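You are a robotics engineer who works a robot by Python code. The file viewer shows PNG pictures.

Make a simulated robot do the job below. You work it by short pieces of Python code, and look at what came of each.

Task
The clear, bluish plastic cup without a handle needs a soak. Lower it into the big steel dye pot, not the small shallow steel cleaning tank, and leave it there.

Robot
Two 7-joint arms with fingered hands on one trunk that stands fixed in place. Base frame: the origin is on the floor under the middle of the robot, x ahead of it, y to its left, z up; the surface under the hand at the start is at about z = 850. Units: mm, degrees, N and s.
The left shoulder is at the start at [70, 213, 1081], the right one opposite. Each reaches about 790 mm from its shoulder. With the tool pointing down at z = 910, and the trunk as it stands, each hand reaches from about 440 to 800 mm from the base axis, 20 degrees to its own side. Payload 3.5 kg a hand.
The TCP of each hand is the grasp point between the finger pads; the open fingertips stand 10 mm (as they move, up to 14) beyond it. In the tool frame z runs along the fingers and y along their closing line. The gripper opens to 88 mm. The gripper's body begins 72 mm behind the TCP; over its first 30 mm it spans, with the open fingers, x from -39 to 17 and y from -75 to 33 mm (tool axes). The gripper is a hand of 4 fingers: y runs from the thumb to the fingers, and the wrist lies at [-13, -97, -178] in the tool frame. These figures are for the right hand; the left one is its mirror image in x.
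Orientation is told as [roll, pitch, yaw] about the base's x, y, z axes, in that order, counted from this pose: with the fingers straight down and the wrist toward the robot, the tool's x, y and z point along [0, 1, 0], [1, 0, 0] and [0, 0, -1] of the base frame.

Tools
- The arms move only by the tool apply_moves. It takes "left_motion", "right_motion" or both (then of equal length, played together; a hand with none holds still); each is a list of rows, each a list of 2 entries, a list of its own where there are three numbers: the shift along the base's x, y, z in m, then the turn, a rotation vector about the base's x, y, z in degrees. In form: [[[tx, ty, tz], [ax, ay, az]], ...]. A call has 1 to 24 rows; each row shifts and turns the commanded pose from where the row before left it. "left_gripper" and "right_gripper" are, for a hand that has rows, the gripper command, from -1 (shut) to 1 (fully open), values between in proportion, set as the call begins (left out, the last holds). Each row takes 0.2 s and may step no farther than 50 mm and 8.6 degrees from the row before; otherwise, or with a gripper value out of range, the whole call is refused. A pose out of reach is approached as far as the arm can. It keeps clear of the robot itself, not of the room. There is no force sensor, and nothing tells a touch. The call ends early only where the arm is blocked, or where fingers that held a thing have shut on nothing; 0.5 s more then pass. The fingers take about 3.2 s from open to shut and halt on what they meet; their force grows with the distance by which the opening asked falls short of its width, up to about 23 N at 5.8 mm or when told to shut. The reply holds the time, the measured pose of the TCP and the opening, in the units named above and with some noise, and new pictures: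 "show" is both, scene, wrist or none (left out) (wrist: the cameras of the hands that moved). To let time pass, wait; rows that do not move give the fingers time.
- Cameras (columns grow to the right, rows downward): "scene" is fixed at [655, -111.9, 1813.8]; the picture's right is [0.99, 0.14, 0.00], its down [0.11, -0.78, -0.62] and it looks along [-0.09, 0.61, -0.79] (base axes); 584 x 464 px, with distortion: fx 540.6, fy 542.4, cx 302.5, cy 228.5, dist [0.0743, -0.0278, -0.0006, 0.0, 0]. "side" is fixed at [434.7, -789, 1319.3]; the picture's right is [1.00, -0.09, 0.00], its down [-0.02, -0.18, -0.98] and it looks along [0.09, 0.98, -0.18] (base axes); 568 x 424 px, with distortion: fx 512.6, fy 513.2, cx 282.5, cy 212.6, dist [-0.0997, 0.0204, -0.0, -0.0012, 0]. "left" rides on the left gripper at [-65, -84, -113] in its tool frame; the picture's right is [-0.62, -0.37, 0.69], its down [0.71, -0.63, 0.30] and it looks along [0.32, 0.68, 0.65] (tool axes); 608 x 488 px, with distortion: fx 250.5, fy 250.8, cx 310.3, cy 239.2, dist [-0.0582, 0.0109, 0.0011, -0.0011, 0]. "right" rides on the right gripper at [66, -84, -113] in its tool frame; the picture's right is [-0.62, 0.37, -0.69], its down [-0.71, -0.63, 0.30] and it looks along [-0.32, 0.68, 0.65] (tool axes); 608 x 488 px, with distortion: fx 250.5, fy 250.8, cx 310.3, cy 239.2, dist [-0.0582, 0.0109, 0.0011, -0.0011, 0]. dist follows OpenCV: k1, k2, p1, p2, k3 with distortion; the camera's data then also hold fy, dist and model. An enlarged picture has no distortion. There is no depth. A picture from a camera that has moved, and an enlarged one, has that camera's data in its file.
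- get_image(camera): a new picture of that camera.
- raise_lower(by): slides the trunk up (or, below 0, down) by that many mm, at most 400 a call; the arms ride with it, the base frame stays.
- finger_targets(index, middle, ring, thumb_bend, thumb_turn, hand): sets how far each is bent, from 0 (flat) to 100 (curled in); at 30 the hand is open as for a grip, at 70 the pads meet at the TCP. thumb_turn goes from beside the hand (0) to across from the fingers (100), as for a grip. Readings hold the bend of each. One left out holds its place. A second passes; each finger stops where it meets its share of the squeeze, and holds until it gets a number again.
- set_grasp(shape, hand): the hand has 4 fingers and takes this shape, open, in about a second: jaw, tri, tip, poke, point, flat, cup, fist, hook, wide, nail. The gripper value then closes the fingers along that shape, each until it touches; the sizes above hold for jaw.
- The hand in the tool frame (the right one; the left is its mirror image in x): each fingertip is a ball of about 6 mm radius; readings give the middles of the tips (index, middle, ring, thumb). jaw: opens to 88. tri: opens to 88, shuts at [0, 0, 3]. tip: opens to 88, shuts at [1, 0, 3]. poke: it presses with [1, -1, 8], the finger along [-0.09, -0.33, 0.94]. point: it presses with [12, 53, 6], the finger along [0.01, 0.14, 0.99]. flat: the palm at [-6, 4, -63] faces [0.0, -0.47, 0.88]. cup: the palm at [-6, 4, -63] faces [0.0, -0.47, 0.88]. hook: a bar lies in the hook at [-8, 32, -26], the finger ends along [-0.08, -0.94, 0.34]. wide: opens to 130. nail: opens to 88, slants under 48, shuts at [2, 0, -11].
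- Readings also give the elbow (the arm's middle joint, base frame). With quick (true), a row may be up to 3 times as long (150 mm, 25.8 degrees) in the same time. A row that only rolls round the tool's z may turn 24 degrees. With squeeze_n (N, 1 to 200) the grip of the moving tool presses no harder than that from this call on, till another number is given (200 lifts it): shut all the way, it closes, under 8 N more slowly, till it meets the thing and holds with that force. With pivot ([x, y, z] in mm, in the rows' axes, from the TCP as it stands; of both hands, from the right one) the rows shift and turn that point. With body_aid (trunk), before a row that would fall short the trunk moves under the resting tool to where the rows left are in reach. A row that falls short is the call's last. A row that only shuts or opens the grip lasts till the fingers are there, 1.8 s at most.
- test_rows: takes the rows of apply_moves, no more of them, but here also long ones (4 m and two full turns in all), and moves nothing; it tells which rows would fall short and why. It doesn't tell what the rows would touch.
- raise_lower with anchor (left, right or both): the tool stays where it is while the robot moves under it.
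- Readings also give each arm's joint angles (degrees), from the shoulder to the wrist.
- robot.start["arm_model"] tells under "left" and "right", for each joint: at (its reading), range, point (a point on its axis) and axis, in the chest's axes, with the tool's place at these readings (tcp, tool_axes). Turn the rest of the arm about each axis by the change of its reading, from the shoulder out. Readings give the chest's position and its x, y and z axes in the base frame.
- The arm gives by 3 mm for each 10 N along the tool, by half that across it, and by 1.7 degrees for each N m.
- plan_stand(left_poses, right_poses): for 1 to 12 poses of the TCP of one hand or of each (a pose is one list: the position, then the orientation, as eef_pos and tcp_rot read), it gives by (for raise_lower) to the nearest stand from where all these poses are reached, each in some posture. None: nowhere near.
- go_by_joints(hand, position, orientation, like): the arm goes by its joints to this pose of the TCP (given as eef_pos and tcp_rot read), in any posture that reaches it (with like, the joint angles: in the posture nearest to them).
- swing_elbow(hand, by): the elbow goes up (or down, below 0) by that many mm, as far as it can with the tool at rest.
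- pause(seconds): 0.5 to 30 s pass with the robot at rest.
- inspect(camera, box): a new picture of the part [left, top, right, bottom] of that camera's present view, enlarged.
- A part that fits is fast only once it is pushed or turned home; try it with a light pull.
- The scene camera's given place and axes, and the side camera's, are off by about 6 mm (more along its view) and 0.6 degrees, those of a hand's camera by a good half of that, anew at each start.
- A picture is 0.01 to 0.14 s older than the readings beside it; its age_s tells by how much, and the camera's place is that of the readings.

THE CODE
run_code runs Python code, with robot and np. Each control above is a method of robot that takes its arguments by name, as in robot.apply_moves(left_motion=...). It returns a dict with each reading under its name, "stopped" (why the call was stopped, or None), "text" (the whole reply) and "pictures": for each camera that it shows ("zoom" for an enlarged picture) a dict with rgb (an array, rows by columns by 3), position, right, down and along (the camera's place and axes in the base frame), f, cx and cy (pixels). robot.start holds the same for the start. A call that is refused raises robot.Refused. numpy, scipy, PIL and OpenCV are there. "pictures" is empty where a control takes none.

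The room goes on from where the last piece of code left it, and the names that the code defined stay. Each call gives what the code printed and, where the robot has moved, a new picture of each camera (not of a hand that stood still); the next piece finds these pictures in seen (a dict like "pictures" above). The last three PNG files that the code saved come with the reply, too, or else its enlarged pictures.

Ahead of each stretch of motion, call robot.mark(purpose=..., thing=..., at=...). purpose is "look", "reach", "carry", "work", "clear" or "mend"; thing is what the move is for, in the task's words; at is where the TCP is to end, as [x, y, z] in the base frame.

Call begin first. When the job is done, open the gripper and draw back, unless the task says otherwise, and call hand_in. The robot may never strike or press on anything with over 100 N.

Request:
begin()

```text
The code runs in /workdir/runs/start0.
time_s: 0.0
left_eef_pos: [378.2, 416.3, 1215.6]
left_tcp_rot: [0.0, 0.0, -0.1]
left_finger_gap: 87.6
left_shape: jaw
left_bend: [30.0, 30.0, 30.0, 30.0, 97.0]
left_fingertips: [[-4.5, 49.3, 2.0], [8.5, 49.9, 2.6], [22.7, 50.4, -0.5], [0.5, -49.7, 0.5]]
left_joint angles: [169.8, -2.7, -71.9, 87.1, -76.9, -43.4, 7.4]
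left_elbow: [130.7, 224.3, 1369.5]
right_eef_pos: [469.5, 62.3, 1216.6]
right_tcp_rot: [0.0, 0.1, 0.0]
right_finger_gap: 87.7
right_shape: jaw
right_bend: [30.0, 30.0, 30.0, 30.0, 97.0]
right_fingertips: [[4.6, 49.4, 2.0], [-8.7, 51.0, 3.2], [-23.2, 50.0, 0.5], [0.0, -49.9, 0.9]]
right_joint angles: [158.8, -15.6, 59.7, 54.6, 76.7, -47.0, -22.5]
right_elbow: [183.9, -109.5, 1336.2]
trunk travel left (down, up): [-644.0, 196.0]
chest position: [2.2, 2.0, 1080.6]
chest axes: [[1.0, 0.0, -0.0021], [0.0, 1.0, -0.0015], [0.0021, 0.0015, 1.0]]
at 0 s; pictures: scene, right, left, side
```

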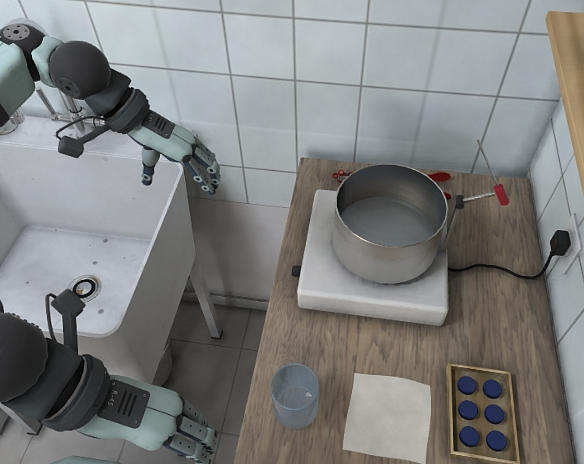

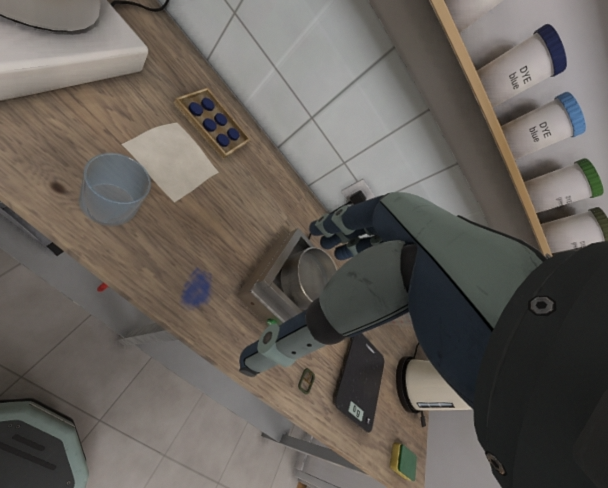

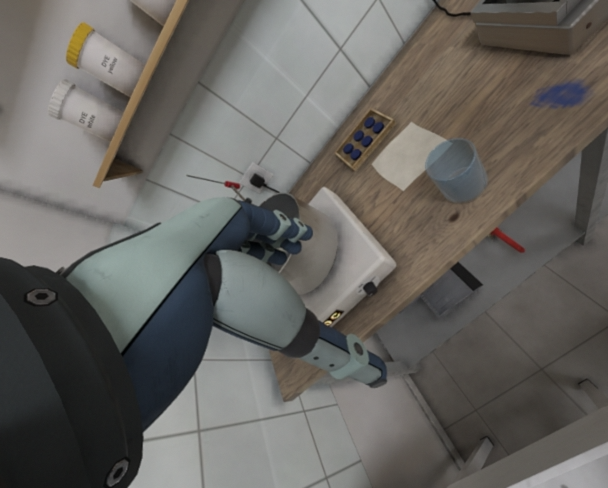

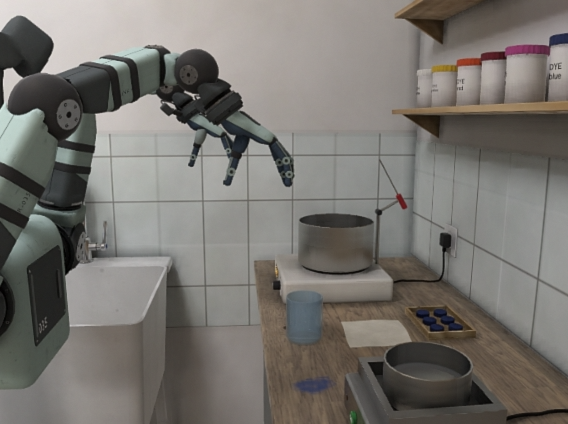

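```python
from PIL import Image
import json
print({k:(v if k not in('pictures',) else list(v.keys())) for k,v in robot.start.items()})
for c,p in robot.start['pictures'].items():
    print(c,{k:v for k,v in p.items() if k!='rgb'})
Z={}
Z['s_cup']=robot.inspect(camera='scene',box=[245,345,345,445])['pictures']['zoom']
Z['s_pot']=robot.inspect(camera='scene',box=[290,130,520,330])['pictures']['zoom']
Z['d_pot']=robot.inspect(camera='side',box=[255,150,455,350])['pictures']['zoom']
for k,p in Z.items():
    print(k,p['rgb'].shape,{k:v for k,v in p.items() if k!='rgb'})
    Image.fromarray(p['rgb']).save(k+'.png')
```

```text
{'stopped': None, 'text': 'time_s: 0.0\nleft_eef_pos: [378.2, 416.3, 1215.6]\nleft_tcp_rot: [0.0, 0.0, -0.1]\nleft_finger_gap: 87.6\nleft_shape: jaw\nleft_bend: [30.0, 30.0, 30.0, 30.0, 97.0]\nleft_fingertips: [[-4.5, 49.3, 2.0], [8.5, 49.9, 2.6], [22.7, 50.4, -0.5], [0.5, -49.7, 0.5]]\nleft_joint angles: [169.8, -2.7, -71.9, 87.1, -76.9, -43.4, 7.4]\nleft_elbow: [130.7, 224.3, 1369.5]\nright_eef_pos: [469.5, 62.3, 1216.6]\nright_tcp_rot: [0.0, 0.1, 0.0]\nright_finger_gap: 87.7\nright_shape: jaw\nright_bend: [30.0, 30.0, 30.0, 30.0, 97.0]\nright_fingertips: [[4.6, 49.4, 2.0], [-8.7, 51.0, 3.2], [-23.2, 50.0, 0.5], [0.0, -49.9, 0.9]]\nright_joint angles: [158.8, -15.6, 59.7, 54.6, 76.7, -47.0, -22.5]\nright_elbow: [183.9, -109.5, 1336.2]\ntrunk travel left (down, up): [-644.0, 196.0]\nchest position: [2.2, 2.0, 1080.6]\nchest axes: [[1.0, 0.0, -0.0021], [0.0, 1.0, -0.0015], [0.0021, 0.0015, 1.0]]', 'time_s': 0.0, 'left_eef_pos': [378.2, 416.3, 1215.6], 'left_tcp_rot': [0.0, 0.0, -0.1], 'left_finger_gap': 87.6, 'left_shape': 'jaw', 'left_bend': [30.0, 30.0, 30.0, 30.0, 97.0], 'left_fingertips': [[-4.5, 49.3, 2.0], [8.5, 49.9, 2.6], [22.7, 50.4, -0.5], [0.5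, -49.7, 0.5]], 'left_joint angles': [169.8, -2.7, -71.9, 87.1, -76.9, -43.4, 7.4], 'left_elbow': [130.7, 224.3, 1369.5], 'right_eef_pos': [469.5, 62.3, 1216.6], 'right_tcp_rot': [0.0, 0.1, 0.0], 'right_finger_gap': 87.7, 'right_shape': 'jaw', 'right_bend': [30.0, 30.0, 30.0, 30.0, 97.0], 'right_fingertips': [[4.6, 49.4, 2.0], [-8.7, 51.0, 3.2], [-23.2, 50.0, 0.5], [0.0, -49.9, 0.9]], 'right_joint angles': [158.8, -15.6, 59.7, 54.6, 76.7, -47.0, -22.5], 'right_elbow': [183.9, -109.5, 1336.2], 'trunk travel left (down, up)': [-644.0, 196.0], 'chest position': [2.2, 2.0, 1080.6], 'chest axes': [[1.0, 0.0, -0.0021], [0.0, 1.0, -0.0015], [0.0021, 0.0015, 1.0]], 'pictures': ['scene', 'right', 'left', 'side'], 'arm_model': {'left': {'at': [169.77, -2.69, -71.89, 87.11, -76.94, -43.44, 7.41], 'range': [[-66.0, 170.0], [-23.0, 147.0], [-147.0, 147.0], [2.0, 144.0], [-84.0, 84.0], [-115.0, 115.0], [-172.0, 172.0]], 'point': [[67.8, 143.7, 0.5], [67.8, 211.2, 0.6], [83.3, 206.9, 87.7], [128.6, 224.4, 290.5], [204.6, 431.2, 327.9], [275.6, 424.8, 315.8], [308.8, 424.9, 271.9]], 'axis': [[0.0, -1.0, -0.0015], [-0.9845, -0.0003, 0.1756], [-0.1754, 0.0485, -0.9833], [-0.9331, 0.3103, 0.1817], [0.1593, -0.0963, 0.9825], [-0.1031, -0.9914, -0.0804], [-0.6033, -0.0019, 0.7975]], 'slides': [False, False, False, False, False, False, False], 'tcp': [372.8, 412.6, 138.1], 'tool_axes': [[0.0003, 1.0, 0.0027], [1.0, -0.0003, 0.0019], [0.0019, 0.0027, -1.0]]}, 'right': {'at': [158.76, -15.63, 59.73, 54.64, 76.68, -47.05, -22.52], 'range': [[-66.0, 170.0], [-23.0, 147.0], [-147.0, 147.0], [2.0, 144.0], [-84.0, 84.0], [-115.0, 115.0], [-172.0, 172.0]], 'point': [[67.8, -147.1, 0.1], [67.8, -214.6, 0.0], [98.5, -190.8, 79.5], [181.4, -111.4, 253.7], [297.4, 65.8, 325.0], [366.1, 45.5, 315.2], [399.4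, 45.6, 271.4]], 'axis': [[0.0, -1.0, -0.0015], [0.9328, 0.0006, -0.3604], [0.3471, 0.268, 0.8987], [-0.8546, 0.4851, 0.1854], [-0.0595, 0.2632, -0.9629], [-0.3051, -0.9233, -0.2335], [0.6041, 0.0019, -0.7969]], 'slides': [False, False, False, False, False, False, False], 'tcp': [463.5, 58.6, 137.7], 'tool_axes': [[-0.0001, 1.0, 0.0023], [1.0, 0.0001, 0.0029], [0.0029, 0.0023, -1.0]]}}}
scene {'position': array([ 655. , -111.9, 1813.8]), 'right': array([0.9899, 0.1415, 0.    ]), 'down': array([ 0.1111, -0.7772, -0.6193]), 'along': array([-0.0876,  0.6131, -0.7851]), 'f': 540.6, 'cx': 302.5, 'cy': 228.5, 'fy': 542.4, 'dist': array([ 0.0743, -0.0278, -0.0006,  0.    ,  0.    ]), 'model': 'radial', 'age_s': 0.095}
right {'position': array([ 384.3,  127.6, 1329.3]), 'right': array([ 0.3702, -0.619 ,  0.6926]), 'down': array([-0.6301, -0.7152, -0.3024]), 'along': array([ 0.6825, -0.3245, -0.6549]), 'f': 250.5, 'cx': 310.3, 'cy': 239.2, 'fy': 250.8, 'dist': array([-0.0582,  0.0109,  0.0011, -0.0011,  0.    ]), 'model': 'radial', 'age_s': 0.08}
left {'position': array([ 294.1,  351. , 1329.2]), 'right': array([-0.3699, -0.6202, -0.6917]), 'down': array([-0.6314,  0.714 , -0.3025]), 'along': array([ 0.6815,  0.3249, -0.6557]), 'f': 250.5, 'cx': 310.3, 'cy': 239.2, 'fy': 250.8, 'dist': array([-0.0582,  0.0109,  0.0011, -0.0011,  0.    ]), 'model': 'radial', 'age_s': 0.079}
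side {'position': array([ 434.7, -789. , 1319.3]), 'right': array([ 0.9962, -0.0876,  0.    ]), 'down': array([-0.0159, -0.1805, -0.9834]), 'along': array([ 0.0862,  0.9797, -0.1812]), 'f': 512.6, 'cx': 282.5, 'cy': 212.6, 'fy': 513.2, 'dist': array([-0.0997,  0.0204, -0.    , -0.0012,  0.    ]), 'model': 'radial', 'age_s': 0.079}
s_cup (462, 584, 3) {'position': array([ 655. , -111.9, 1813.8]), 'right': array([0.9899, 0.1415, 0.    ]), 'down': array([ 0.1111, -0.7772, -0.6193]), 'along': array([-0.0876,  0.6131, -0.7851]), 'f': 2550.6, 'cx': 327.1, 'cy': -545.7, 'age_s': 0.095}
s_pot (462, 584, 3) {'position': array([ 655. , -111.9, 1813.8]), 'right': array([0.9899, 0.1415, 0.    ]), 'down': array([ 0.1111, -0.7772, -0.6193]), 'along': array([-0.0876,  0.6131, -0.7851]), 'f': 1255.8, 'cx': 56.6, 'cy': 227.4, 'age_s': 0.095}
d_pot (421, 568, 3) {'position': array([ 434.7, -789. , 1319.3]), 'right': array([ 0.9962, -0.0876,  0.    ]), 'down': array([-0.0159, -0.1805, -0.9834]), 'along': array([ 0.0862,  0.9797, -0.1812]), 'f': 1062.1, 'cx': 130.3, 'cy': 131.1, 'age_s': 0.079}
at 0 s; pictures: s_cup.png, s_pot.png, d_pot.png
```

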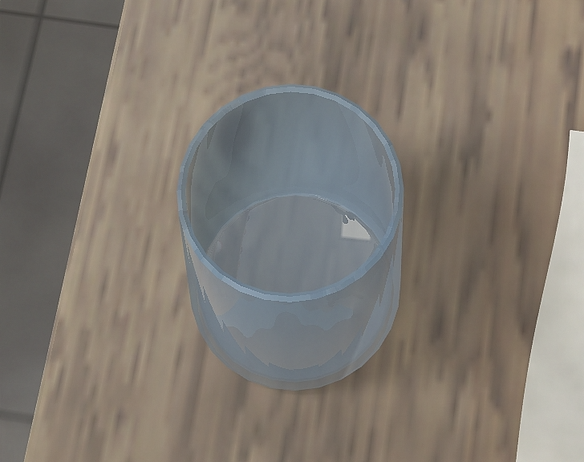

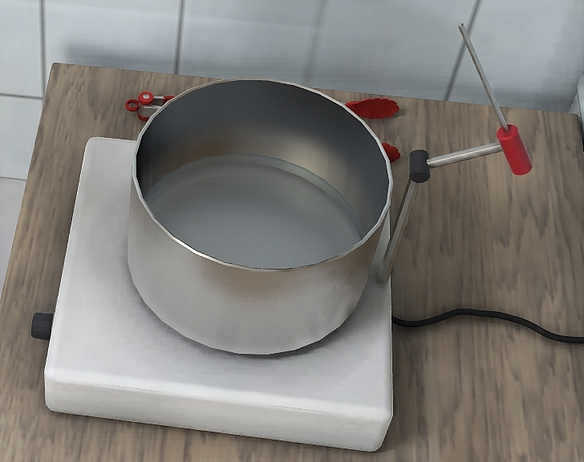

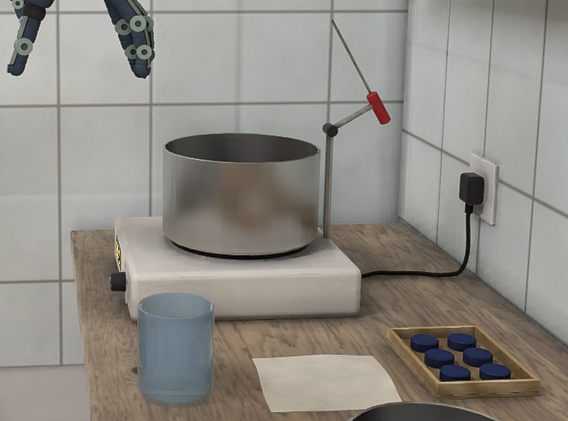

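```python
Z['d_cup']=robot.inspect(camera='side',box=[265,280,345,355])['pictures']['zoom']
Z['l_pot']=robot.inspect(camera='left',box=[240,160,420,340])['pictures']['zoom']
Z['r_cup']=robot.inspect(camera='right',box=[65,140,165,235])['pictures']['zoom']
for k in ['d_cup','l_pot','r_cup']:
    p=Z[k]
    print(k,p['rgb'].shape,{k:v for k,v in p.items() if k!='rgb'})
    Image.fromarray(p['rgb']).save(k+'.png')
```

```text
d_cup (421, 568, 3) {'position': array([ 434.7, -789. , 1319.3]), 'right': array([ 0.9962, -0.0876,  0.    ]), 'down': array([-0.0159, -0.1805, -0.9834]), 'along': array([ 0.0862,  0.9797, -0.1812]), 'f': 2835.2, 'cx': 157.7, 'cy': -373.0, 'age_s': 0.079}
l_pot (486, 608, 3) {'position': array([ 294.1,  351. , 1329.2]), 'right': array([-0.3699, -0.6202, -0.6917]), 'down': array([-0.6314,  0.714 , -0.3025]), 'along': array([ 0.6815,  0.3249, -0.6557]), 'f': 664.7, 'cx': 249.6, 'cy': 213.9, 'age_s': 0.079}
r_cup (486, 608, 3) {'position': array([ 384.3,  127.6, 1329.3]), 'right': array([ 0.3702, -0.619 ,  0.6926]), 'down': array([-0.6301, -0.7152, -0.3024]), 'along': array([ 0.6825, -0.3245, -0.6549]), 'f': 1209.1, 'cx': 1285.7, 'cy': 507.4, 'age_s': 0.08}
at 0 s; pictures: d_cup.png, l_pot.png, r_cup.png
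```

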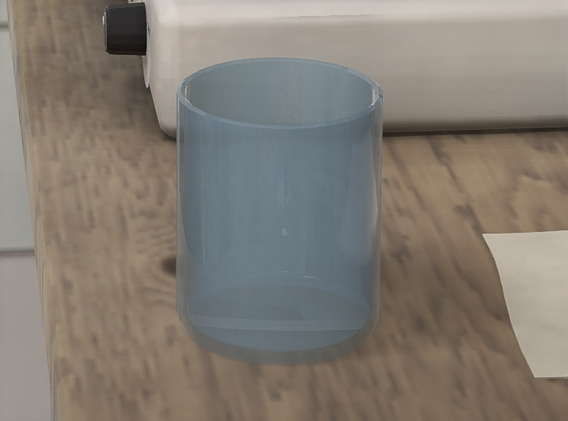

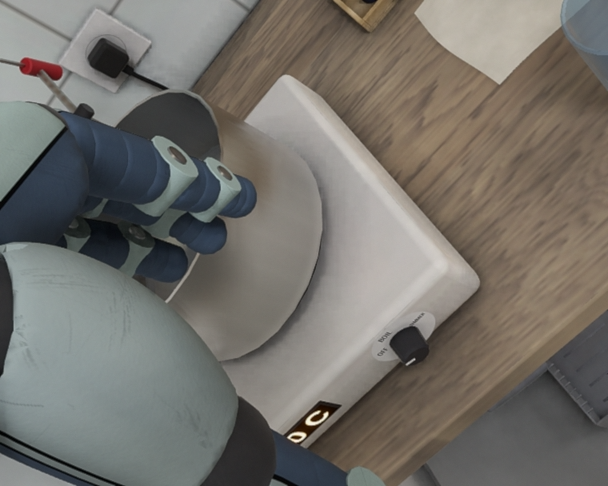

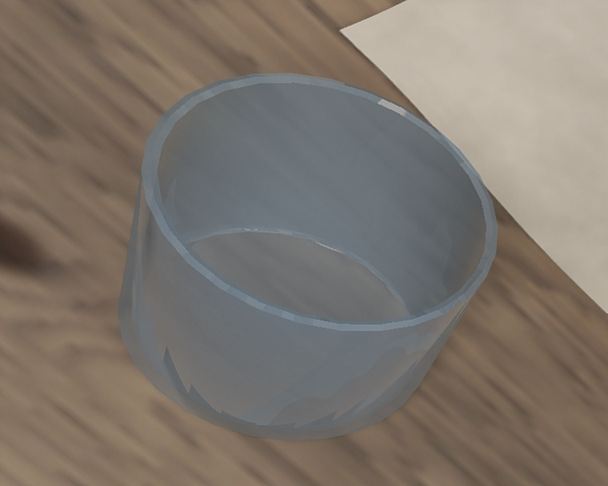

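```python
Z['s_pot2']=robot.inspect(camera='scene',box=[325,155,460,290])['pictures']['zoom']
Z['d_pot2']=robot.inspect(camera='side',box=[285,200,390,285])['pictures']['zoom']
Z['l_cup']=robot.inspect(camera='left',box=[410,125,505,215])['pictures']['zoom']
for k in ['s_pot2','d_pot2','l_cup']:
    p=Z[k]
    print(k,p['rgb'].shape,{k:v for k,v in p.items() if k!='rgb'})
    Image.fromarray(p['rgb']).save(k+'.png')
```

```text
s_pot2 (462, 584, 3) {'position': array([ 655. , -111.9, 1813.8]), 'right': array([0.9899, 0.1415, 0.    ]), 'down': array([ 0.1111, -0.7772, -0.6193]), 'along': array([-0.0876,  0.6131, -0.7851]), 'f': 1859.7, 'cx': -16.0, 'cy': 251.4, 'age_s': 0.095}
d_pot2 (421, 568, 3) {'position': array([ 434.7, -789. , 1319.3]), 'right': array([ 0.9962, -0.0876,  0.    ]), 'down': array([-0.0159, -0.1805, -0.9834]), 'along': array([ 0.0862,  0.9797, -0.1812]), 'f': 2525.8, 'cx': 11.1, 'cy': 62.1, 'age_s': 0.079}
l_cup (486, 608, 3) {'position': array([ 294.1,  351. , 1329.2]), 'right': array([-0.3699, -0.6202, -0.6917]), 'down': array([-0.6314,  0.714 , -0.3025]), 'along': array([ 0.6815,  0.3249, -0.6557]), 'f': 1277.1, 'cx': -474.3, 'cy': 611.2, 'age_s': 0.079}
at 0 s; pictures: s_pot2.png, d_pot2.png, l_cup.png
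```

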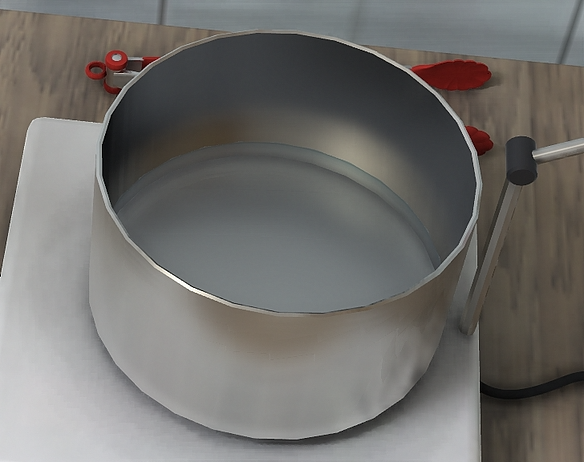

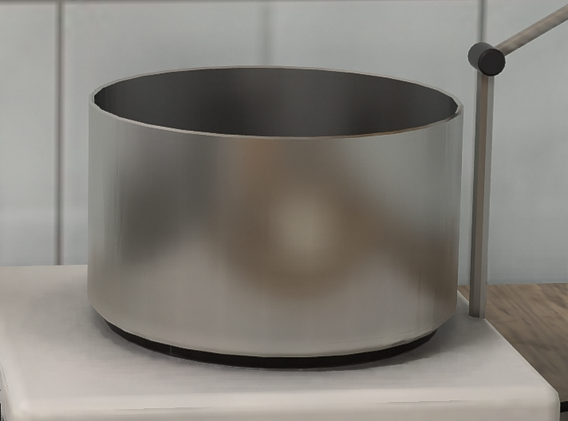

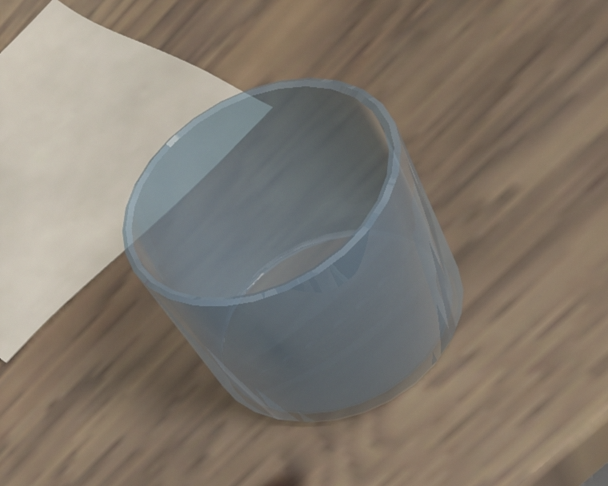

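```python
Z['l_disp']=robot.inspect(camera='left',box=[310,270,390,335])['pictures']['zoom']
Z['d_disp']=robot.inspect(camera='side',box=[255,250,305,300])['pictures']['zoom']
Z['r_tank']=robot.inspect(camera='right',box=[220,210,440,450])['pictures']['zoom']
for k in ['l_disp','d_disp','r_tank']:
    p=Z[k]
    Image.fromarray(p['rgb']).save(k+'.png')
```

```text
at 0 s; pictures: l_disp.png, d_disp.png, r_tank.png
```

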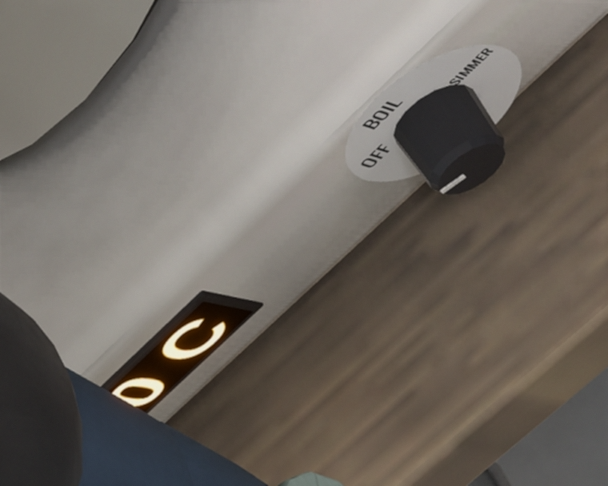

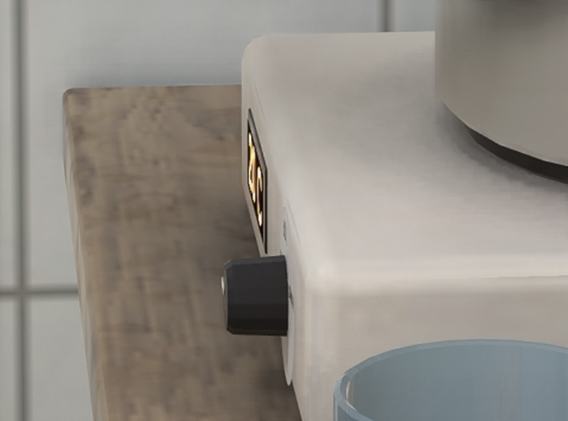

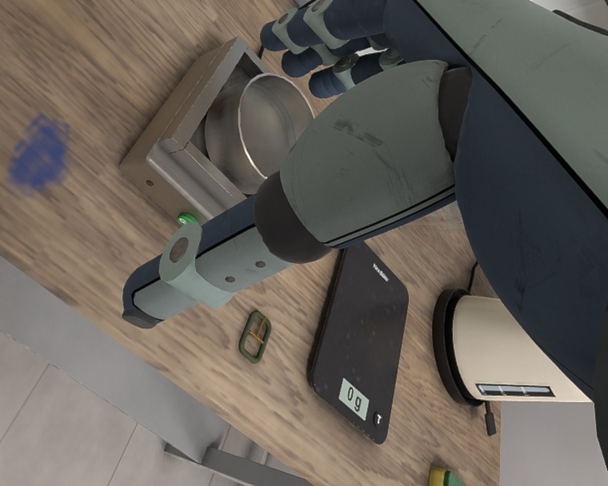

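```python
import cv2
from scipy.optimize import least_squares
from scipy.spatial.transform import Rotation as Rot
def ray(p,u,v):
    if 'dist' in p:
        K=np.array([[p['f'],0,p['cx']],[0,p['fy'],p['cy']],[0,0,1]])
        x,y=cv2.undistortPoints(np.array([[[u,v]]],float),K,np.array(p['dist']))[0,0]
    else:
        x=(u-p['cx'])/p['f'];y=(v-p['cy'])/p['f']
    d=p['along']+x*p['right']+y*p['down']
    return np.array(p['position']),d/np.linalg.norm(d)
def onz(p,u,v,z):
    o,d=ray(p,u,v);return o+d*(z-o[2])/d[2]
def proj(p,P):
    P=np.atleast_2d(P)-p['position']
    x=P@p['right']/(P@p['along']);y=P@p['down']/(P@p['along'])
    if 'dist' in p:
        k1,k2,p1,p2,k3=p['dist'];r2=x*x+y*y;s=1+k1*r2+k2*r2*r2
        x,y=x*s+2*p1*x*y+p2*(r2+2*x*x),y*s+p1*(r2+2*y*y)+2*p2*x*y
    return np.c_[x*p['f']+p['cx'],y*p.get('fy',p['f'])+p['cy']]
def tri(obs):
    A=np.zeros((3,3));b=np.zeros(3);R=[]
    for p,u,v in obs:
        o,d=ray(p,u,v);M=np.eye(3)-np.outer(d,d);A+=M;b+=M@o;R.append((o,M))
    X=np.linalg.solve(A,b);return X,[round(float(np.linalg.norm(M@(X-o))),1) for o,M in R]
def circ(P):
    A=np.c_[2*P[:,0],2*P[:,1],np.ones(len(P))];s=np.linalg.lstsq(A,(P[:,:2]**2).sum(1),rcond=None)[0]
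    r=np.sqrt(s[2]+s[0]**2+s[1]**2);return s[0],s[1],r,np.std(np.hypot(P[:,0]-s[0],P[:,1]-s[1]))
cuprim={'s_cup':[(290,85),(178,195),(403,195),(290,301),(210,117),(370,116),(210,270),(372,268)],
'd_cup':[(177,94),(383,95),(280,58),(280,130)],
'r_cup':[(142,170),(270,73),(497,235),(360,331),(400,104),(220,288)],
'l_cup':[(123,235),(315,79),(400,150),(215,306),(172,137),(340,258)]}
potrim={'s_pot2':[(96,165),(280,31),(482,185),(295,316),(175,283),(420,290),(140,74),(420,76)],
'd_pot2':[(89,98),(463,107),(275,66),(275,139)]}
for k,pts in cuprim.items():
    for z in (930,940,950):
        print(k,z,np.round(circ(np.array([onz(Z[k],u,v,z) for u,v in pts])),1))
for k,pts in potrim.items():
    for z in (1030,1040,1050,1060,1070):
        print(k,z,np.round(circ(np.array([onz(Z[k],u,v,z) for u,v in pts])),1))
print('paper corner',tri([(Z['s_cup'],569,130),(Z['d_cup'],483,235),(Z['r_cup'],340,31),(Z['l_cup'],6,362)]))
print('table corner',tri([(Z['s_pot'],52,63),(Z['d_pot'],72,230)]))
print('probe joint',tri([(Z['s_pot2'],522,172),(Z['d_pot2'],490,62)]))
print('probe tip',tri([(Z['s_pot'],461,25),(Z['d_pot'],333,20)]))
print('probe foot',tri([(Z['s_pot2'],467,333),(Z['d_pot2'],478,316)]))
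print('probe red',tri([(Z['s_pot'],514,149),(Z['d_pot'],378,107),(Z['l_pot'],41,69)]))
```

```text
s_cup 930 [5.910e+02 2.428e+02 4.050e+01 2.000e-01]
s_cup 940 [5.917e+02 2.388e+02 4.000e+01 2.000e-01]
s_cup 950 [5.924e+02 2.348e+02 3.950e+01 1.000e-01]
d_cup 930 [5.784e+02 2.859e+02 4.160e+01 4.000e-01]
d_cup 940 [5.747e+02 2.583e+02 4.060e+01 4.000e-01]
d_cup 950 [5.710e+02 2.307e+02 3.950e+01 4.000e-01]
r_cup 930 [5.802e+02 2.498e+02 4.110e+01 1.000e-01]
r_cup 940 [5.752e+02 2.468e+02 4.010e+01 1.000e-01]
r_cup 950 [5.703e+02 2.437e+02 3.910e+01 1.000e-01]
l_cup 930 [5.791e+02 2.409e+02 4.080e+01 2.000e-01]
l_cup 940 [5.720e+02 2.437e+02 3.980e+01 2.000e-01]
l_cup 950 [5.648e+02 2.464e+02 3.880e+01 1.000e-01]
s_pot2 1030 [726.9 584.9 106.3   1.1]
s_pot2 1040 [725.9 576.  104.9   1. ]
s_pot2 1050 [725.  567.1 103.5   1. ]
s_pot2 1060 [724.1 558.2 102.2   1. ]
s_pot2 1070 [723.2 549.3 100.8   1. ]
d_pot2 1030 [7.151e+02 6.403e+02 1.087e+02 2.000e-01]
d_pot2 1040 [7.054e+02 5.909e+02 1.050e+02 2.000e-01]
d_pot2 1050 [6.957e+02 5.415e+02 1.012e+02 2.000e-01]
d_pot2 1060 [6.861e+02 4.921e+02 9.740e+01 2.000e-01]
d_pot2 1070 [6.764e+02 4.427e+02 9.370e+01 2.000e-01]
paper corner (array([677.84677585, 324.70899858, 842.86462993]), [14.9, 9.5, 4.4, 4.8])
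table corner (array([497.86070452, 872.52517732, 847.68113438]), [12.0, 12.0])
probe joint (array([ 835.70948617,  571.793381  , 1062.67649603]), [11.9, 11.9])
probe tip (array([ 833.3987953 ,  582.23968014, 1209.54857504]), [10.1, 10.1])
probe foot (array([835.49966854, 573.25849366, 914.67608241]), [13.0, 13.0])
probe red (array([ 901.63548115,  585.80203949, 1089.42966735]), [12.8, 11.5, 2.5])
at 0 s; pictures: none, as the robot has not moved
```

```python
R0=np.array([[0,1,0],[1,0,0],[0,0,-1]],float).T
def Rtool(rpy): return Rot.from_euler('xyz',rpy,degrees=True).as_matrix()@R0
def tips(r,h):
    return np.array(r[h+'_eef_pos'])+np.array(r[h+'_fingertips'])@Rtool(r[h+'_tcp_rot']).T
S=robot.start
def draw(p,P,name,rad=3):
    im=p['rgb'].copy()
    for u,v in proj(p,P):
        if abs(u)<5000 and abs(v)<5000: cv2.circle(im,(int(round(u)),int(round(v))),rad,(255,0,0),1)
    Image.fromarray(im).save(name+'.png')
T=np.r_[tips(S,'left'),tips(S,'right')]
Z['s_lh']=robot.inspect(camera='scene',box=[130,125,235,205])['pictures']['zoom']
Z['d_h']=robot.inspect(camera='side',box=[175,115,305,200])['pictures']['zoom']
draw(Z['s_lh'],T,'a');draw(Z['d_h'],T,'b')
print(proj(Z['s_lh'],T));print(proj(Z['d_h'],T))
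```

```text
[[ 396.456921    358.17289523]
 [ 411.31478582  324.73991315]
 [ 424.74060001  279.34114745]
 [  44.95963326  302.27142766]
 [ 400.2058071  1697.33864646]
 [ 391.59403504 1769.7857947 ]
 [ 364.67948427 1842.54059799]
 [ -98.40579504 1646.30992272]]
[[260.3658144  241.09637248]
 [261.64518403 240.08310519]
 [262.61236307 232.15595281]
 [ 74.65334224 238.878703  ]
 [492.49823985 315.09543295]
 [500.03770462 322.36629229]
 [501.31559694 320.03401558]
 [235.41766875 315.99795862]]
at 0 s; pictures: a.png, b.png
```

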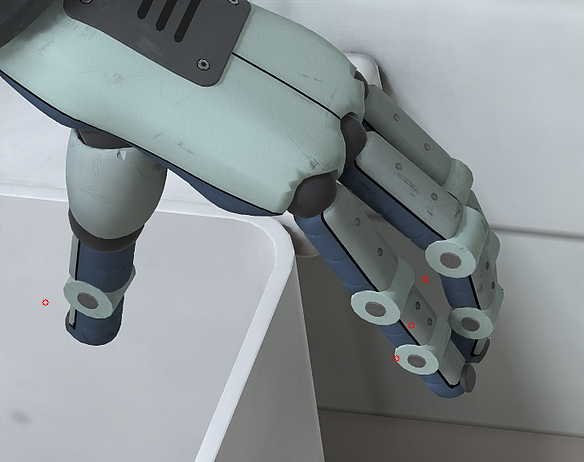

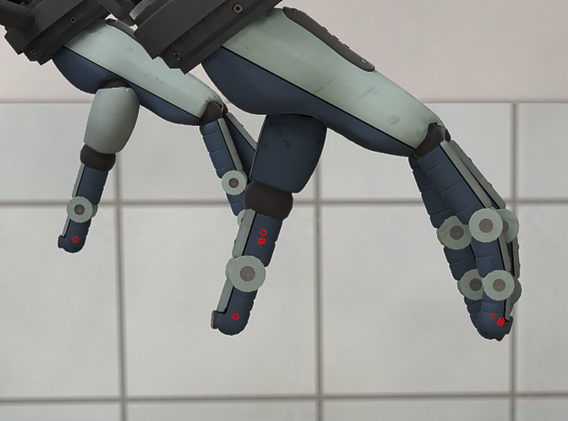

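```python
for c in S['pictures']: Z[{'scene':'s','side':'d','left':'l','right':'r'}[c]+'_full']=S['pictures'][c]
cams='sdlr'
def adj(p,x):
    q=dict(p);Rm=Rot.from_rotvec(np.radians(x[3:])).as_matrix()
    q['position']=np.array(p['position'])+x[:3]
    for k in('right','down','along'):q[k]=Rm@np.array(p[k])
    return q
pts={'paper':[('s_cup',569,130),('d_cup',483,235),('r_cup',340,31),('l_cup',6,362)],
'tcorner':[('s_pot',52,63),('d_pot',72,230)],
'pj':[('s_pot2',522,174),('d_pot2',490,62)],
'ptip':[('s_pot',461,25),('d_pot',333,20),('l_full',187,176)],
'pred':[('s_pot',514,149),('d_pot',378,107),('l_pot',41,69)],
'knob':[('l_disp',472,164),('d_disp',224,296),('s_pot',33,327)],
'shelf':[('d_full',392,110),('l_full',94,184),('s_full',548,12)],
'paper2':[('s_full',343,449),('l_cup',272,107),('r_full',175,202),('d_full',350,347)],
}
known=[('s_lh',95,322,T[3]),('s_lh',447,377,T[0]),('d_h',72,241,T[3]),('d_h',232,319,T[7])]
names=list(pts)
X0=np.array([tri([(Z[k],u,v) for k,u,v in pts[n]])[0] for n in names])
def unpack(x):
    C={c:x[6*i:6*i+6] for i,c in enumerate(cams)}
    return C,x[24:28],x[28:32],x[32:].reshape(-1,3)
def res(x):
    C,cup,pot,X=unpack(x);r=[]
    A={k:adj(Z[k],C[k[0]]) for k in Z}
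    for c in cams:
        s=1 if c in 'sd' else .55
        r+=list(C[c][:3]/(5*s))+list(C[c][3:]/(.5*s))
    def e(k,u,v,P,s=1.2):
        o,d=ray(A[k],u,v);w=P-o;return list((w-d*(w@d))/s)
    for n,P in zip(names,X):
        for k,u,v in pts[n]: r+=e(k,u,v,P,2.5 if 'full' in k else 1.2)
    for k,u,v,P in known: r+=e(k,u,v,P)
    for rim,c in((cuprim,cup),(potrim,pot)):
        for k,L in rim.items():
            for u,v in L:
                P=onz(A[k],u,v,c[2]);r.append((np.hypot(*(P[:2]-c[:2]))-c[3])/1.2)
    return np.array(r)
sol=least_squares(res,np.r_[np.zeros(24),572,245,943,40,703,575,1043,104,X0.ravel()])
C,cup,pot,X=unpack(sol.x)
np.set_printoptions(suppress=True,precision=1)
print(sol.cost,C);print('cup',cup,'pot',pot);print(dict(zip(names,X)))
A={k:adj(Z[k],C[k[0]]) for k in Z}
def ring(c,z,r,n=48):
    t=np.linspace(0,2*np.pi,n,endpoint=False);return np.c_[c[0]+r*np.cos(t),c[1]+r*np.sin(t),np.full(n,z)]
for lab,k,u,v in[('liq edge','s_pot2',270,143),('inner ring','s_pot2',270,156),('outer low','s_pot2',280,439),('outer low d','d_pot2',272,357),('disk','d_pot2',272,370)]:
    print(lab,[(z,round(float(np.hypot(*(onz(A[k],u,v,z)[:2]-pot[:2]))))) for z in range(910,965,5)])
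draw(A['d_cup'],np.r_[ring(cup,cup[2],cup[3]),ring(cup,850,cup[3]-4)],'a',1)
draw(A['s_pot2'],np.r_[ring(pot,pot[2],pot[3]),ring(pot,930,pot[3]-3)],'b',1)
draw(A['d_pot2'],np.r_[ring(pot,pot[2],pot[3]),ring(pot,930,pot[3]-3)],'c',1)
```

```text
9.44027718790317 {'s': array([-4.6,  3. , -5.9,  0.3,  0.8,  0.3]), 'd': array([ 0.2, -4.5,  1.5, -0. ,  0.1, -0.1]), 'l': array([ 3.6, -0.2, -0.2, -0.2, -0.1,  0. ]), 'r': array([ 0.5, -1.4,  0.1, -0.1, -0.1, -0.1])}
cup [574.2 243.3 944.7  39.7] pot [ 706.4  579.7 1041.9  104.4]
{'paper': array([671.6, 322.2, 849.9]), 'tcorner': array([487.6, 875. , 850.2]), 'pj': array([ 827. ,  571.5, 1062.8]), 'ptip': array([ 825.7,  581.6, 1209.9]), 'pred': array([ 891.9,  580.9, 1092.8]), 'knob': array([525.4, 508.1, 883.1]), 'shelf': array([ 901.3,  725.7, 1347.2]), 'paper2': array([664.1, 185.7, 850.2])}
liq edge [(910, 136), (915, 131), (920, 127), (925, 122), (930, 118), (935, 113), (940, 108), (945, 104), (950, 99), (955, 95), (960, 90)]
inner ring [(910, 125), (915, 120), (920, 116), (925, 111), (930, 107), (935, 102), (940, 97), (945, 93), (950, 88), (955, 84), (960, 79)]
outer low [(910, 92), (915, 96), (920, 99), (925, 102), (930, 105), (935, 109), (940, 112), (945, 115), (950, 118), (955, 122), (960, 125)]
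outer low d [(910, 60), (915, 76), (920, 92), (925, 108), (930, 125), (935, 141), (940, 157), (945, 174), (950, 190), (955, 206), (960, 223)]
disk [(910, 83), (915, 99), (920, 115), (925, 131), (930, 147), (935, 163), (940, 179), (945, 195), (950, 211), (955, 228), (960, 244)]
at 0 s; pictures: a.png, b.png, c.png
```

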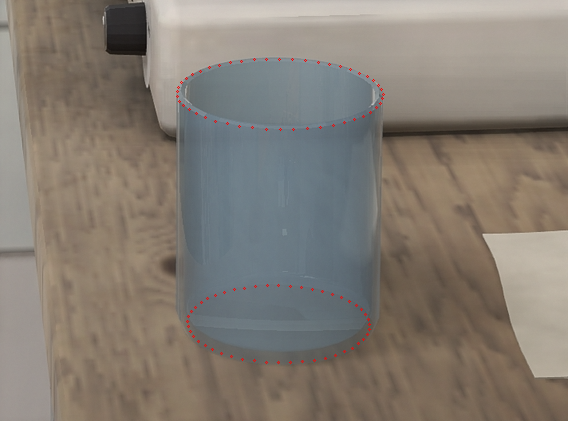

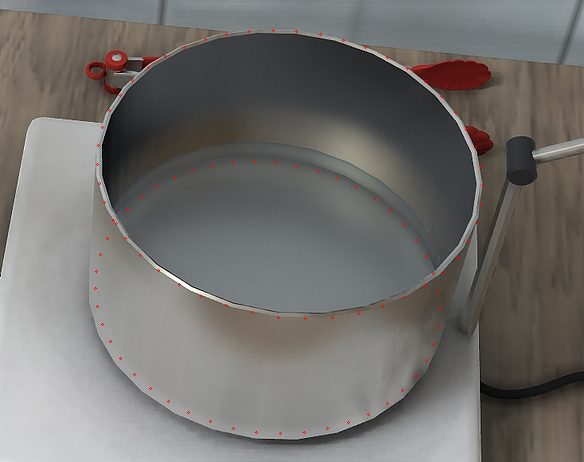

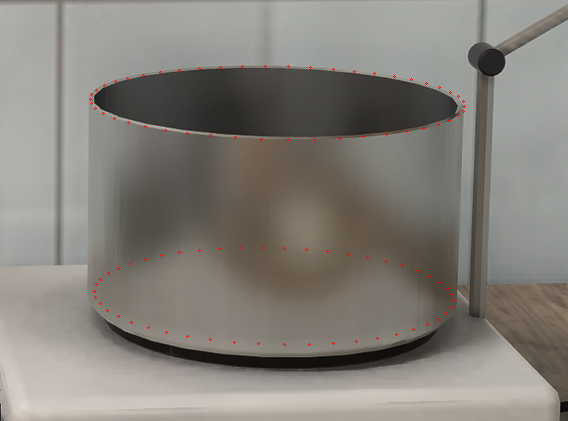

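```python
ims=[robot.inspect(camera='side',box=[268,258,292,284])['pictures']['zoom'] for i in range(4)]
p=ims[0];im=np.mean([q['rgb'] for q in ims],0).astype(np.uint8)
def re(u,v):
    o,d=ray(Z['d_disp'],u,v);return proj(p,o+1000*d)[0]
src=np.float32([re(247,105),re(269,167),re(268,258),re(246,190)])
H=cv2.getPerspectiveTransform(src,np.float32([[0,0],[360,0],[360,160],[0,160]]))
Image.fromarray(cv2.warpPerspective(im,H,(360,160),flags=cv2.INTER_CUBIC)).save('a.png')
Image.fromarray(im).save('b.png')
def tcp_for(c,z,yaw,xc=6,yc=38.5):
    a=np.radians(yaw);ey=np.array([np.cos(a),np.sin(a)]);ex=np.array([-np.sin(a),np.cos(a)])
    return np.r_[np.array(c[:2])-yc*ey-xc*ex,z]
G=tcp_for(cup,926,15);print(G)
for pitch in(0,-7,-10):
  for off in (0,10,20):
    c=pot[:2]-off*np.array([.866,.5])
    P1=tcp_for(c,1150,30);P2=tcp_for(c,1002,30)
    r=robot.plan_stand(left_poses=[list(P1)+[0,pitch,30],list(P2)+[0,pitch,30]])
    print(pitch,off,P2,r['text'])
print(robot.plan_stand(left_poses=[list(G)+[0,-7,15]])['text'])
```

```text
[538.6 227.5 926. ]
0 0 [ 676.1  555.3 1002. ] by: None
0 10 [ 667.4  550.3 1002. ] by: None
0 20 [ 658.7  545.3 1002. ] by: None
-7 0 [ 676.1  555.3 1002. ] by: None
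-7 10 [ 667.4  550.3 1002. ] by: None
-7 20 [ 658.7  545.3 1002. ] by: None
-10 0 [ 676.1  555.3 1002. ] by: None
-10 10 [ 667.4  550.3 1002. ] by: None
-10 20 [ 658.7  545.3 1002. ] by: None
by: 0.0
at 0 s; pictures: scene, side, a.png, b.png
```

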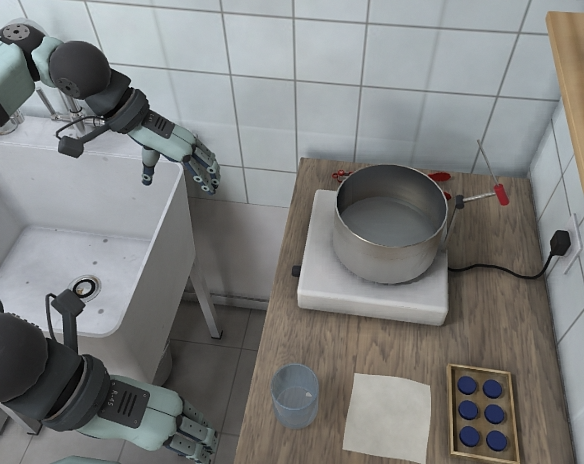

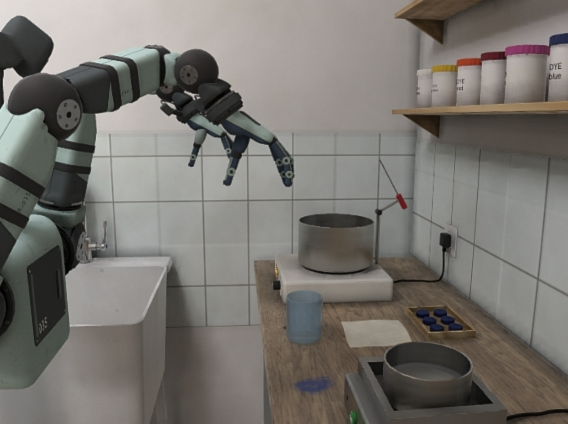

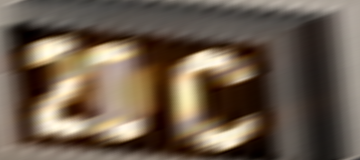

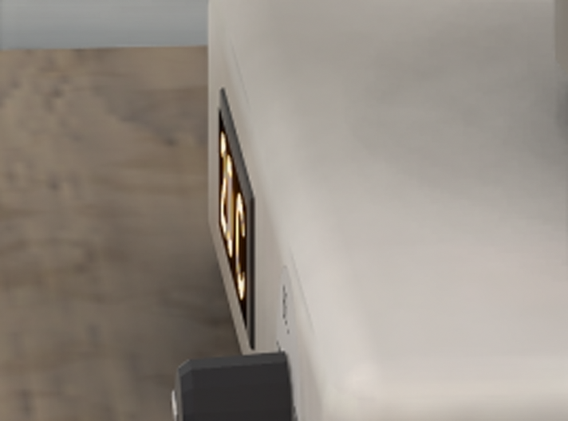

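```python
M=S['arm_model']['left'];q0=np.array(M['at']);rng=np.array(M['range'])
CH=np.array(S['chest position']);CA=np.array(S['chest axes']).T
def fk(q,dz=0):
    R=np.eye(3);t=np.zeros(3);J=[]
    for i in range(7):
        a=np.array(M['axis'][i]);a=a/np.linalg.norm(a);p=np.array(M['point'][i])
        J.append(R@p+t)
        Ri=Rot.from_rotvec(a*np.radians(q[i]-q0[i])).as_matrix()
        t=R@(p-Ri@p)+t;R=R@Ri
    o=CH+[0,0,dz]
    return CA@(R@np.array(M['tcp'])+t)+o,CA@R@np.array(M['tool_axes']).T,np.array(J)@CA.T+o
def ik(P,Rt,dz=0,qi=None,m=3):
    qi=np.clip(q0 if qi is None else qi,rng[:,0]+m+.1,rng[:,1]-m-.1)
    def f(q):
        p,R,_=fk(q,dz);return np.r_[p-P,Rot.from_matrix(R@Rt.T).as_rotvec()*300,(q-qi)*.003]
    s=least_squares(f,qi,bounds=(rng[:,0]+m,rng[:,1]-m));return s.x,np.linalg.norm(s.fun[:6])
print(fk(q0))
for pitch in(-7,-10,-15,-20,-25,-30):
  for off in (0,20):
    c=pot[:2]-off*np.array([.866,.5])
    P1=tcp_for(c,1145,30);P2=tcp_for(c,1002,30)
    r=robot.plan_stand(left_poses=[list(P1)+[0,pitch,30],list(P2)+[0,pitch,30]])
    print(pitch,off,r['text'],ik(P1,Rtool([0,pitch,30]),150),ik(P2,Rtool([0,pitch,30]),150))
```

```text
(array([ 375.3,  414.8, 1217.3]), array([[ 0.,  1., -0.],
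       [ 1., -0.,  0.],
       [ 0., -0., -1.]]), array([[  70. ,  145.7, 1080.7],
       [  70. ,  213.2, 1080.7],
       [  85.7,  209. , 1167.8],
       [ 131.4,  226.8, 1370.5],
       [ 207.5,  433.7, 1407.4],
       [ 278.5,  427.3, 1395.2],
       [ 311.6,  427.3, 1351.2]]))
-7 0 by: None (array([112.6,  27.2, -30.2,  24.3, -22. , -38.4,  22.9]), np.float64(0.0020167291680893403)) (array([ 97.1,  26.2, -33.8,  26.5, -23.1, -21. ,  30.8]), np.float64(0.0015255166915589889))
-7 20 by: None (array([118.4,  19.9, -46.4,  40.2, -32.6, -26. ,  32.6]), np.float64(0.0005982047510252185)) (array([103.1,  19.1, -44. ,  43.8, -26.9, -10. ,  34.2]), np.float64(0.0004592353924908852))
-10 0 by: None (array([114.9,  23.2, -41.7,  32.6, -28.4, -27.6,  30.8]), np.float64(0.0009575576655537512)) (array([ 99.2,  22.3, -41. ,  34.9, -24.1, -11.7,  34.6]), np.float64(0.0007561733681954845))
-10 20 by: None (array([119.3,  16.6, -49.9,  46.9, -32.4, -18.6,  33. ]), np.float64(0.0003802508032065915)) (array([104. ,  16.9, -45. ,  49.3, -25. ,  -4. ,  33.7]), np.float64(0.00034565825804142996))
-15 0 by: None (array([116.9,  17.3, -49.2,  44.6, -28.9, -14.2,  33.1]), np.float64(0.0004040295612556023)) (array([101.1,  18.1, -43.5,  45.1, -21. ,  -1. ,  34.3]), np.float64(0.0004080636882647759))
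-15 20 by: 100.0 (array([120.4,  12.4, -52.2,  56.1, -29.9,  -8.5,  31.8]), np.float64(0.0002356751621606567)) (array([105. ,  14.2, -44.8,  56.5, -21.2,   4.7,  32.5]), np.float64(0.000289417465619218))
-20 0 by: 100.0 (array([118.1,  13.5, -50.8,  53.6, -25.9,  -4.3,  32.1]), np.float64(0.00025976958907879873)) (array([102.1,  15.7, -42.8,  52.1, -16.9,   7.6,  33.2]), np.float64(0.00033568179890345766))
-20 20 by: 100.0 (array([121.1,   9.6, -52.3,  63.3, -26.6,   0.2,  30.5]), np.float64(0.0002174308498052823)) (array([105.6,  12.6, -43.3,  61.9, -16.9,  12.6,  31.4]), np.float64(0.0003073024413849389))
-25 0 by: 100.0 (array([118.8,  10.9, -50.4,  60.5, -22.3,   4.3,  30.8]), np.float64(0.00024665305456003764)) (array([102.6,  14.5, -40.7,  57. , -12.3,  15.3,  32. ]), np.float64(0.0003467260267932869))
-25 20 by: 100.0 (array([121.6,   7.6, -51.4,  69.1, -22.9,   8.3,  29.3]), np.float64(0.0002499676326029391)) (array([105.9,  12. , -40.8,  66. , -12.3,  20. ,  30.4]), np.float64(0.0003522557439950745))
-30 0 by: 100.0 (array([119.2,   9.4, -48.9,  65.8, -18.2,  12.2,  29.7]), np.float64(0.00028121038625326093)) (array([102.8,  14.2, -37.6,  60.5,  -7.5,  22.4,  30.6]), np.float64(0.0003878026555104334))
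-30 20 by: 100.0 (array([121.9,   6.4, -49.6,  73.7, -18.9,  15.9,  28.4]), np.float64(0.0002996022534626612)) (array([106.1,  12.3, -37.3,  68.9,  -7.4,  27. ,  29.1]), np.float64(0.0004080427461754281))
at 0 s; pictures: scene, side
```

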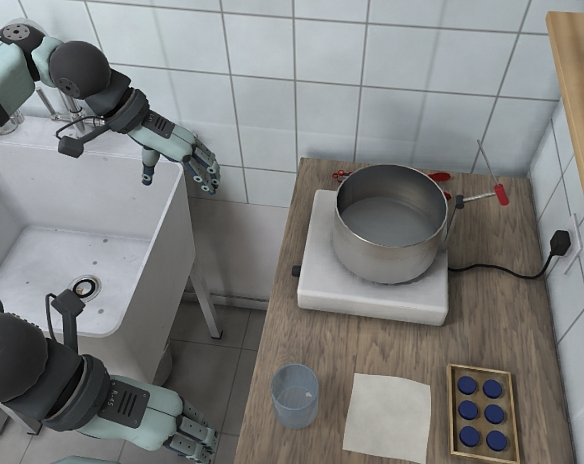

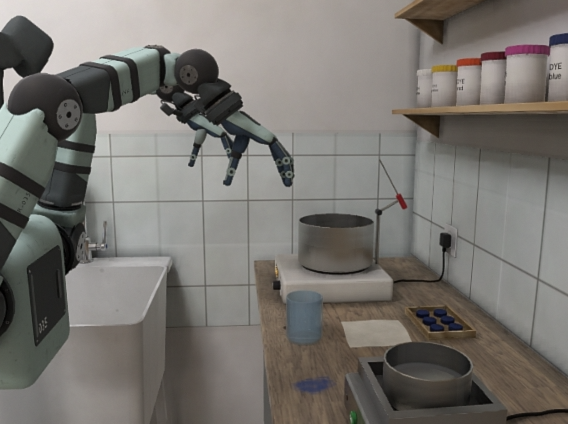

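```python
def rows_between(P0,R_0,P1,R_1,n):
    rv=Rot.from_matrix(R_1@R_0.T).as_rotvec(degrees=True)/n
    return [[list((np.array(P1)-P0)/1000/n),list(rv)] for i in range(n)]
Ps=np.array(S['left_eef_pos']);Rs=Rtool(S['left_tcp_rot'])
for pitch,off in((-7,0),(-10,0),(-10,15),(-12,15),(-15,10)):
    c=pot[:2]-off*np.array([.866,.5])
    P1=tcp_for(c,1145-150,30);P2=tcp_for(c,1002-150,30)
    Rg=Rtool([0,pitch,15]);Rp=Rtool([0,pitch,30])
    rows=rows_between(Ps,Rs,G+[0,0,60],Rg,6)+rows_between(G+[0,0,60],Rg,G,Rg,1)+rows_between(G,Rg,P1,Rp,8)+rows_between(P1,Rp,P2,Rp,3)
    r=robot.test_rows(left_motion=rows)
    print(pitch,off,r['text'])
```

```text
-7 0 left hand would fall short: row 3 (row 3: the arm would meet the robot's body; short by 54.0 mm and 2.0 degrees; another posture of the arm reaches the last pose; with body_aid the robot looks for a place from which the rows are in reach)
left fingertips at the last pose, as now bent (base frame): [[719.0, 574.0, 857.0], [713.0, 587.0, 856.0], [706.0, 599.0, 859.0], [632.0, 529.0, 846.0]]
-10 0 left hand would fall short: row 3 (row 3: the arm would meet the robot's body; short by 56.0 mm and 4.0 degrees; another posture of the arm reaches the last pose; with body_aid the robot looks for a place from which the rows are in reach)
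left fingertips at the last pose, as now bent (base frame): [[719.0, 574.0, 859.0], [713.0, 587.0, 859.0], [706.0, 599.0, 862.0], [632.0, 530.0, 843.0]]
-10 15 left hand would fall short: row 3 (row 3: the arm would meet the robot's body; short by 56.0 mm and 4.0 degrees; another posture of the arm reaches the last pose; with body_aid the robot looks for a place from which the rows are in reach)
left fingertips at the last pose, as now bent (base frame): [[706.0, 566.0, 859.0], [700.0, 579.0, 859.0], [693.0, 591.0, 862.0], [619.0, 522.0, 843.0]]
-12 15 left hand would fall short: row 3, 4, 5, 6, 7 (row 3: the arm would meet the robot's body; short by 55.0 mm and 4.0 degrees; another posture of the arm reaches the last pose; with body_aid the robot looks for a place from which the rows are in reach)
left fingertips at the last pose, as now bent (base frame): [[706.0, 566.0, 861.0], [700.0, 579.0, 860.0], [692.0, 591.0, 863.0], [619.0, 522.0, 842.0]]
-15 10 left hand would fall short: row 2 (row 2: the arm would meet the robot's body; short by 4.0 mm and 0.0 degrees; another posture of the arm reaches the last pose; with body_aid the robot looks for a place from which the rows are in reach)
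left fingertips at the last pose, as now bent (base frame): [[710.0, 568.0, 864.0], [704.0, 581.0, 863.0], [696.0, 593.0, 866.0], [624.0, 524.0, 839.0]]
at 0 s; pictures: scene, side
```

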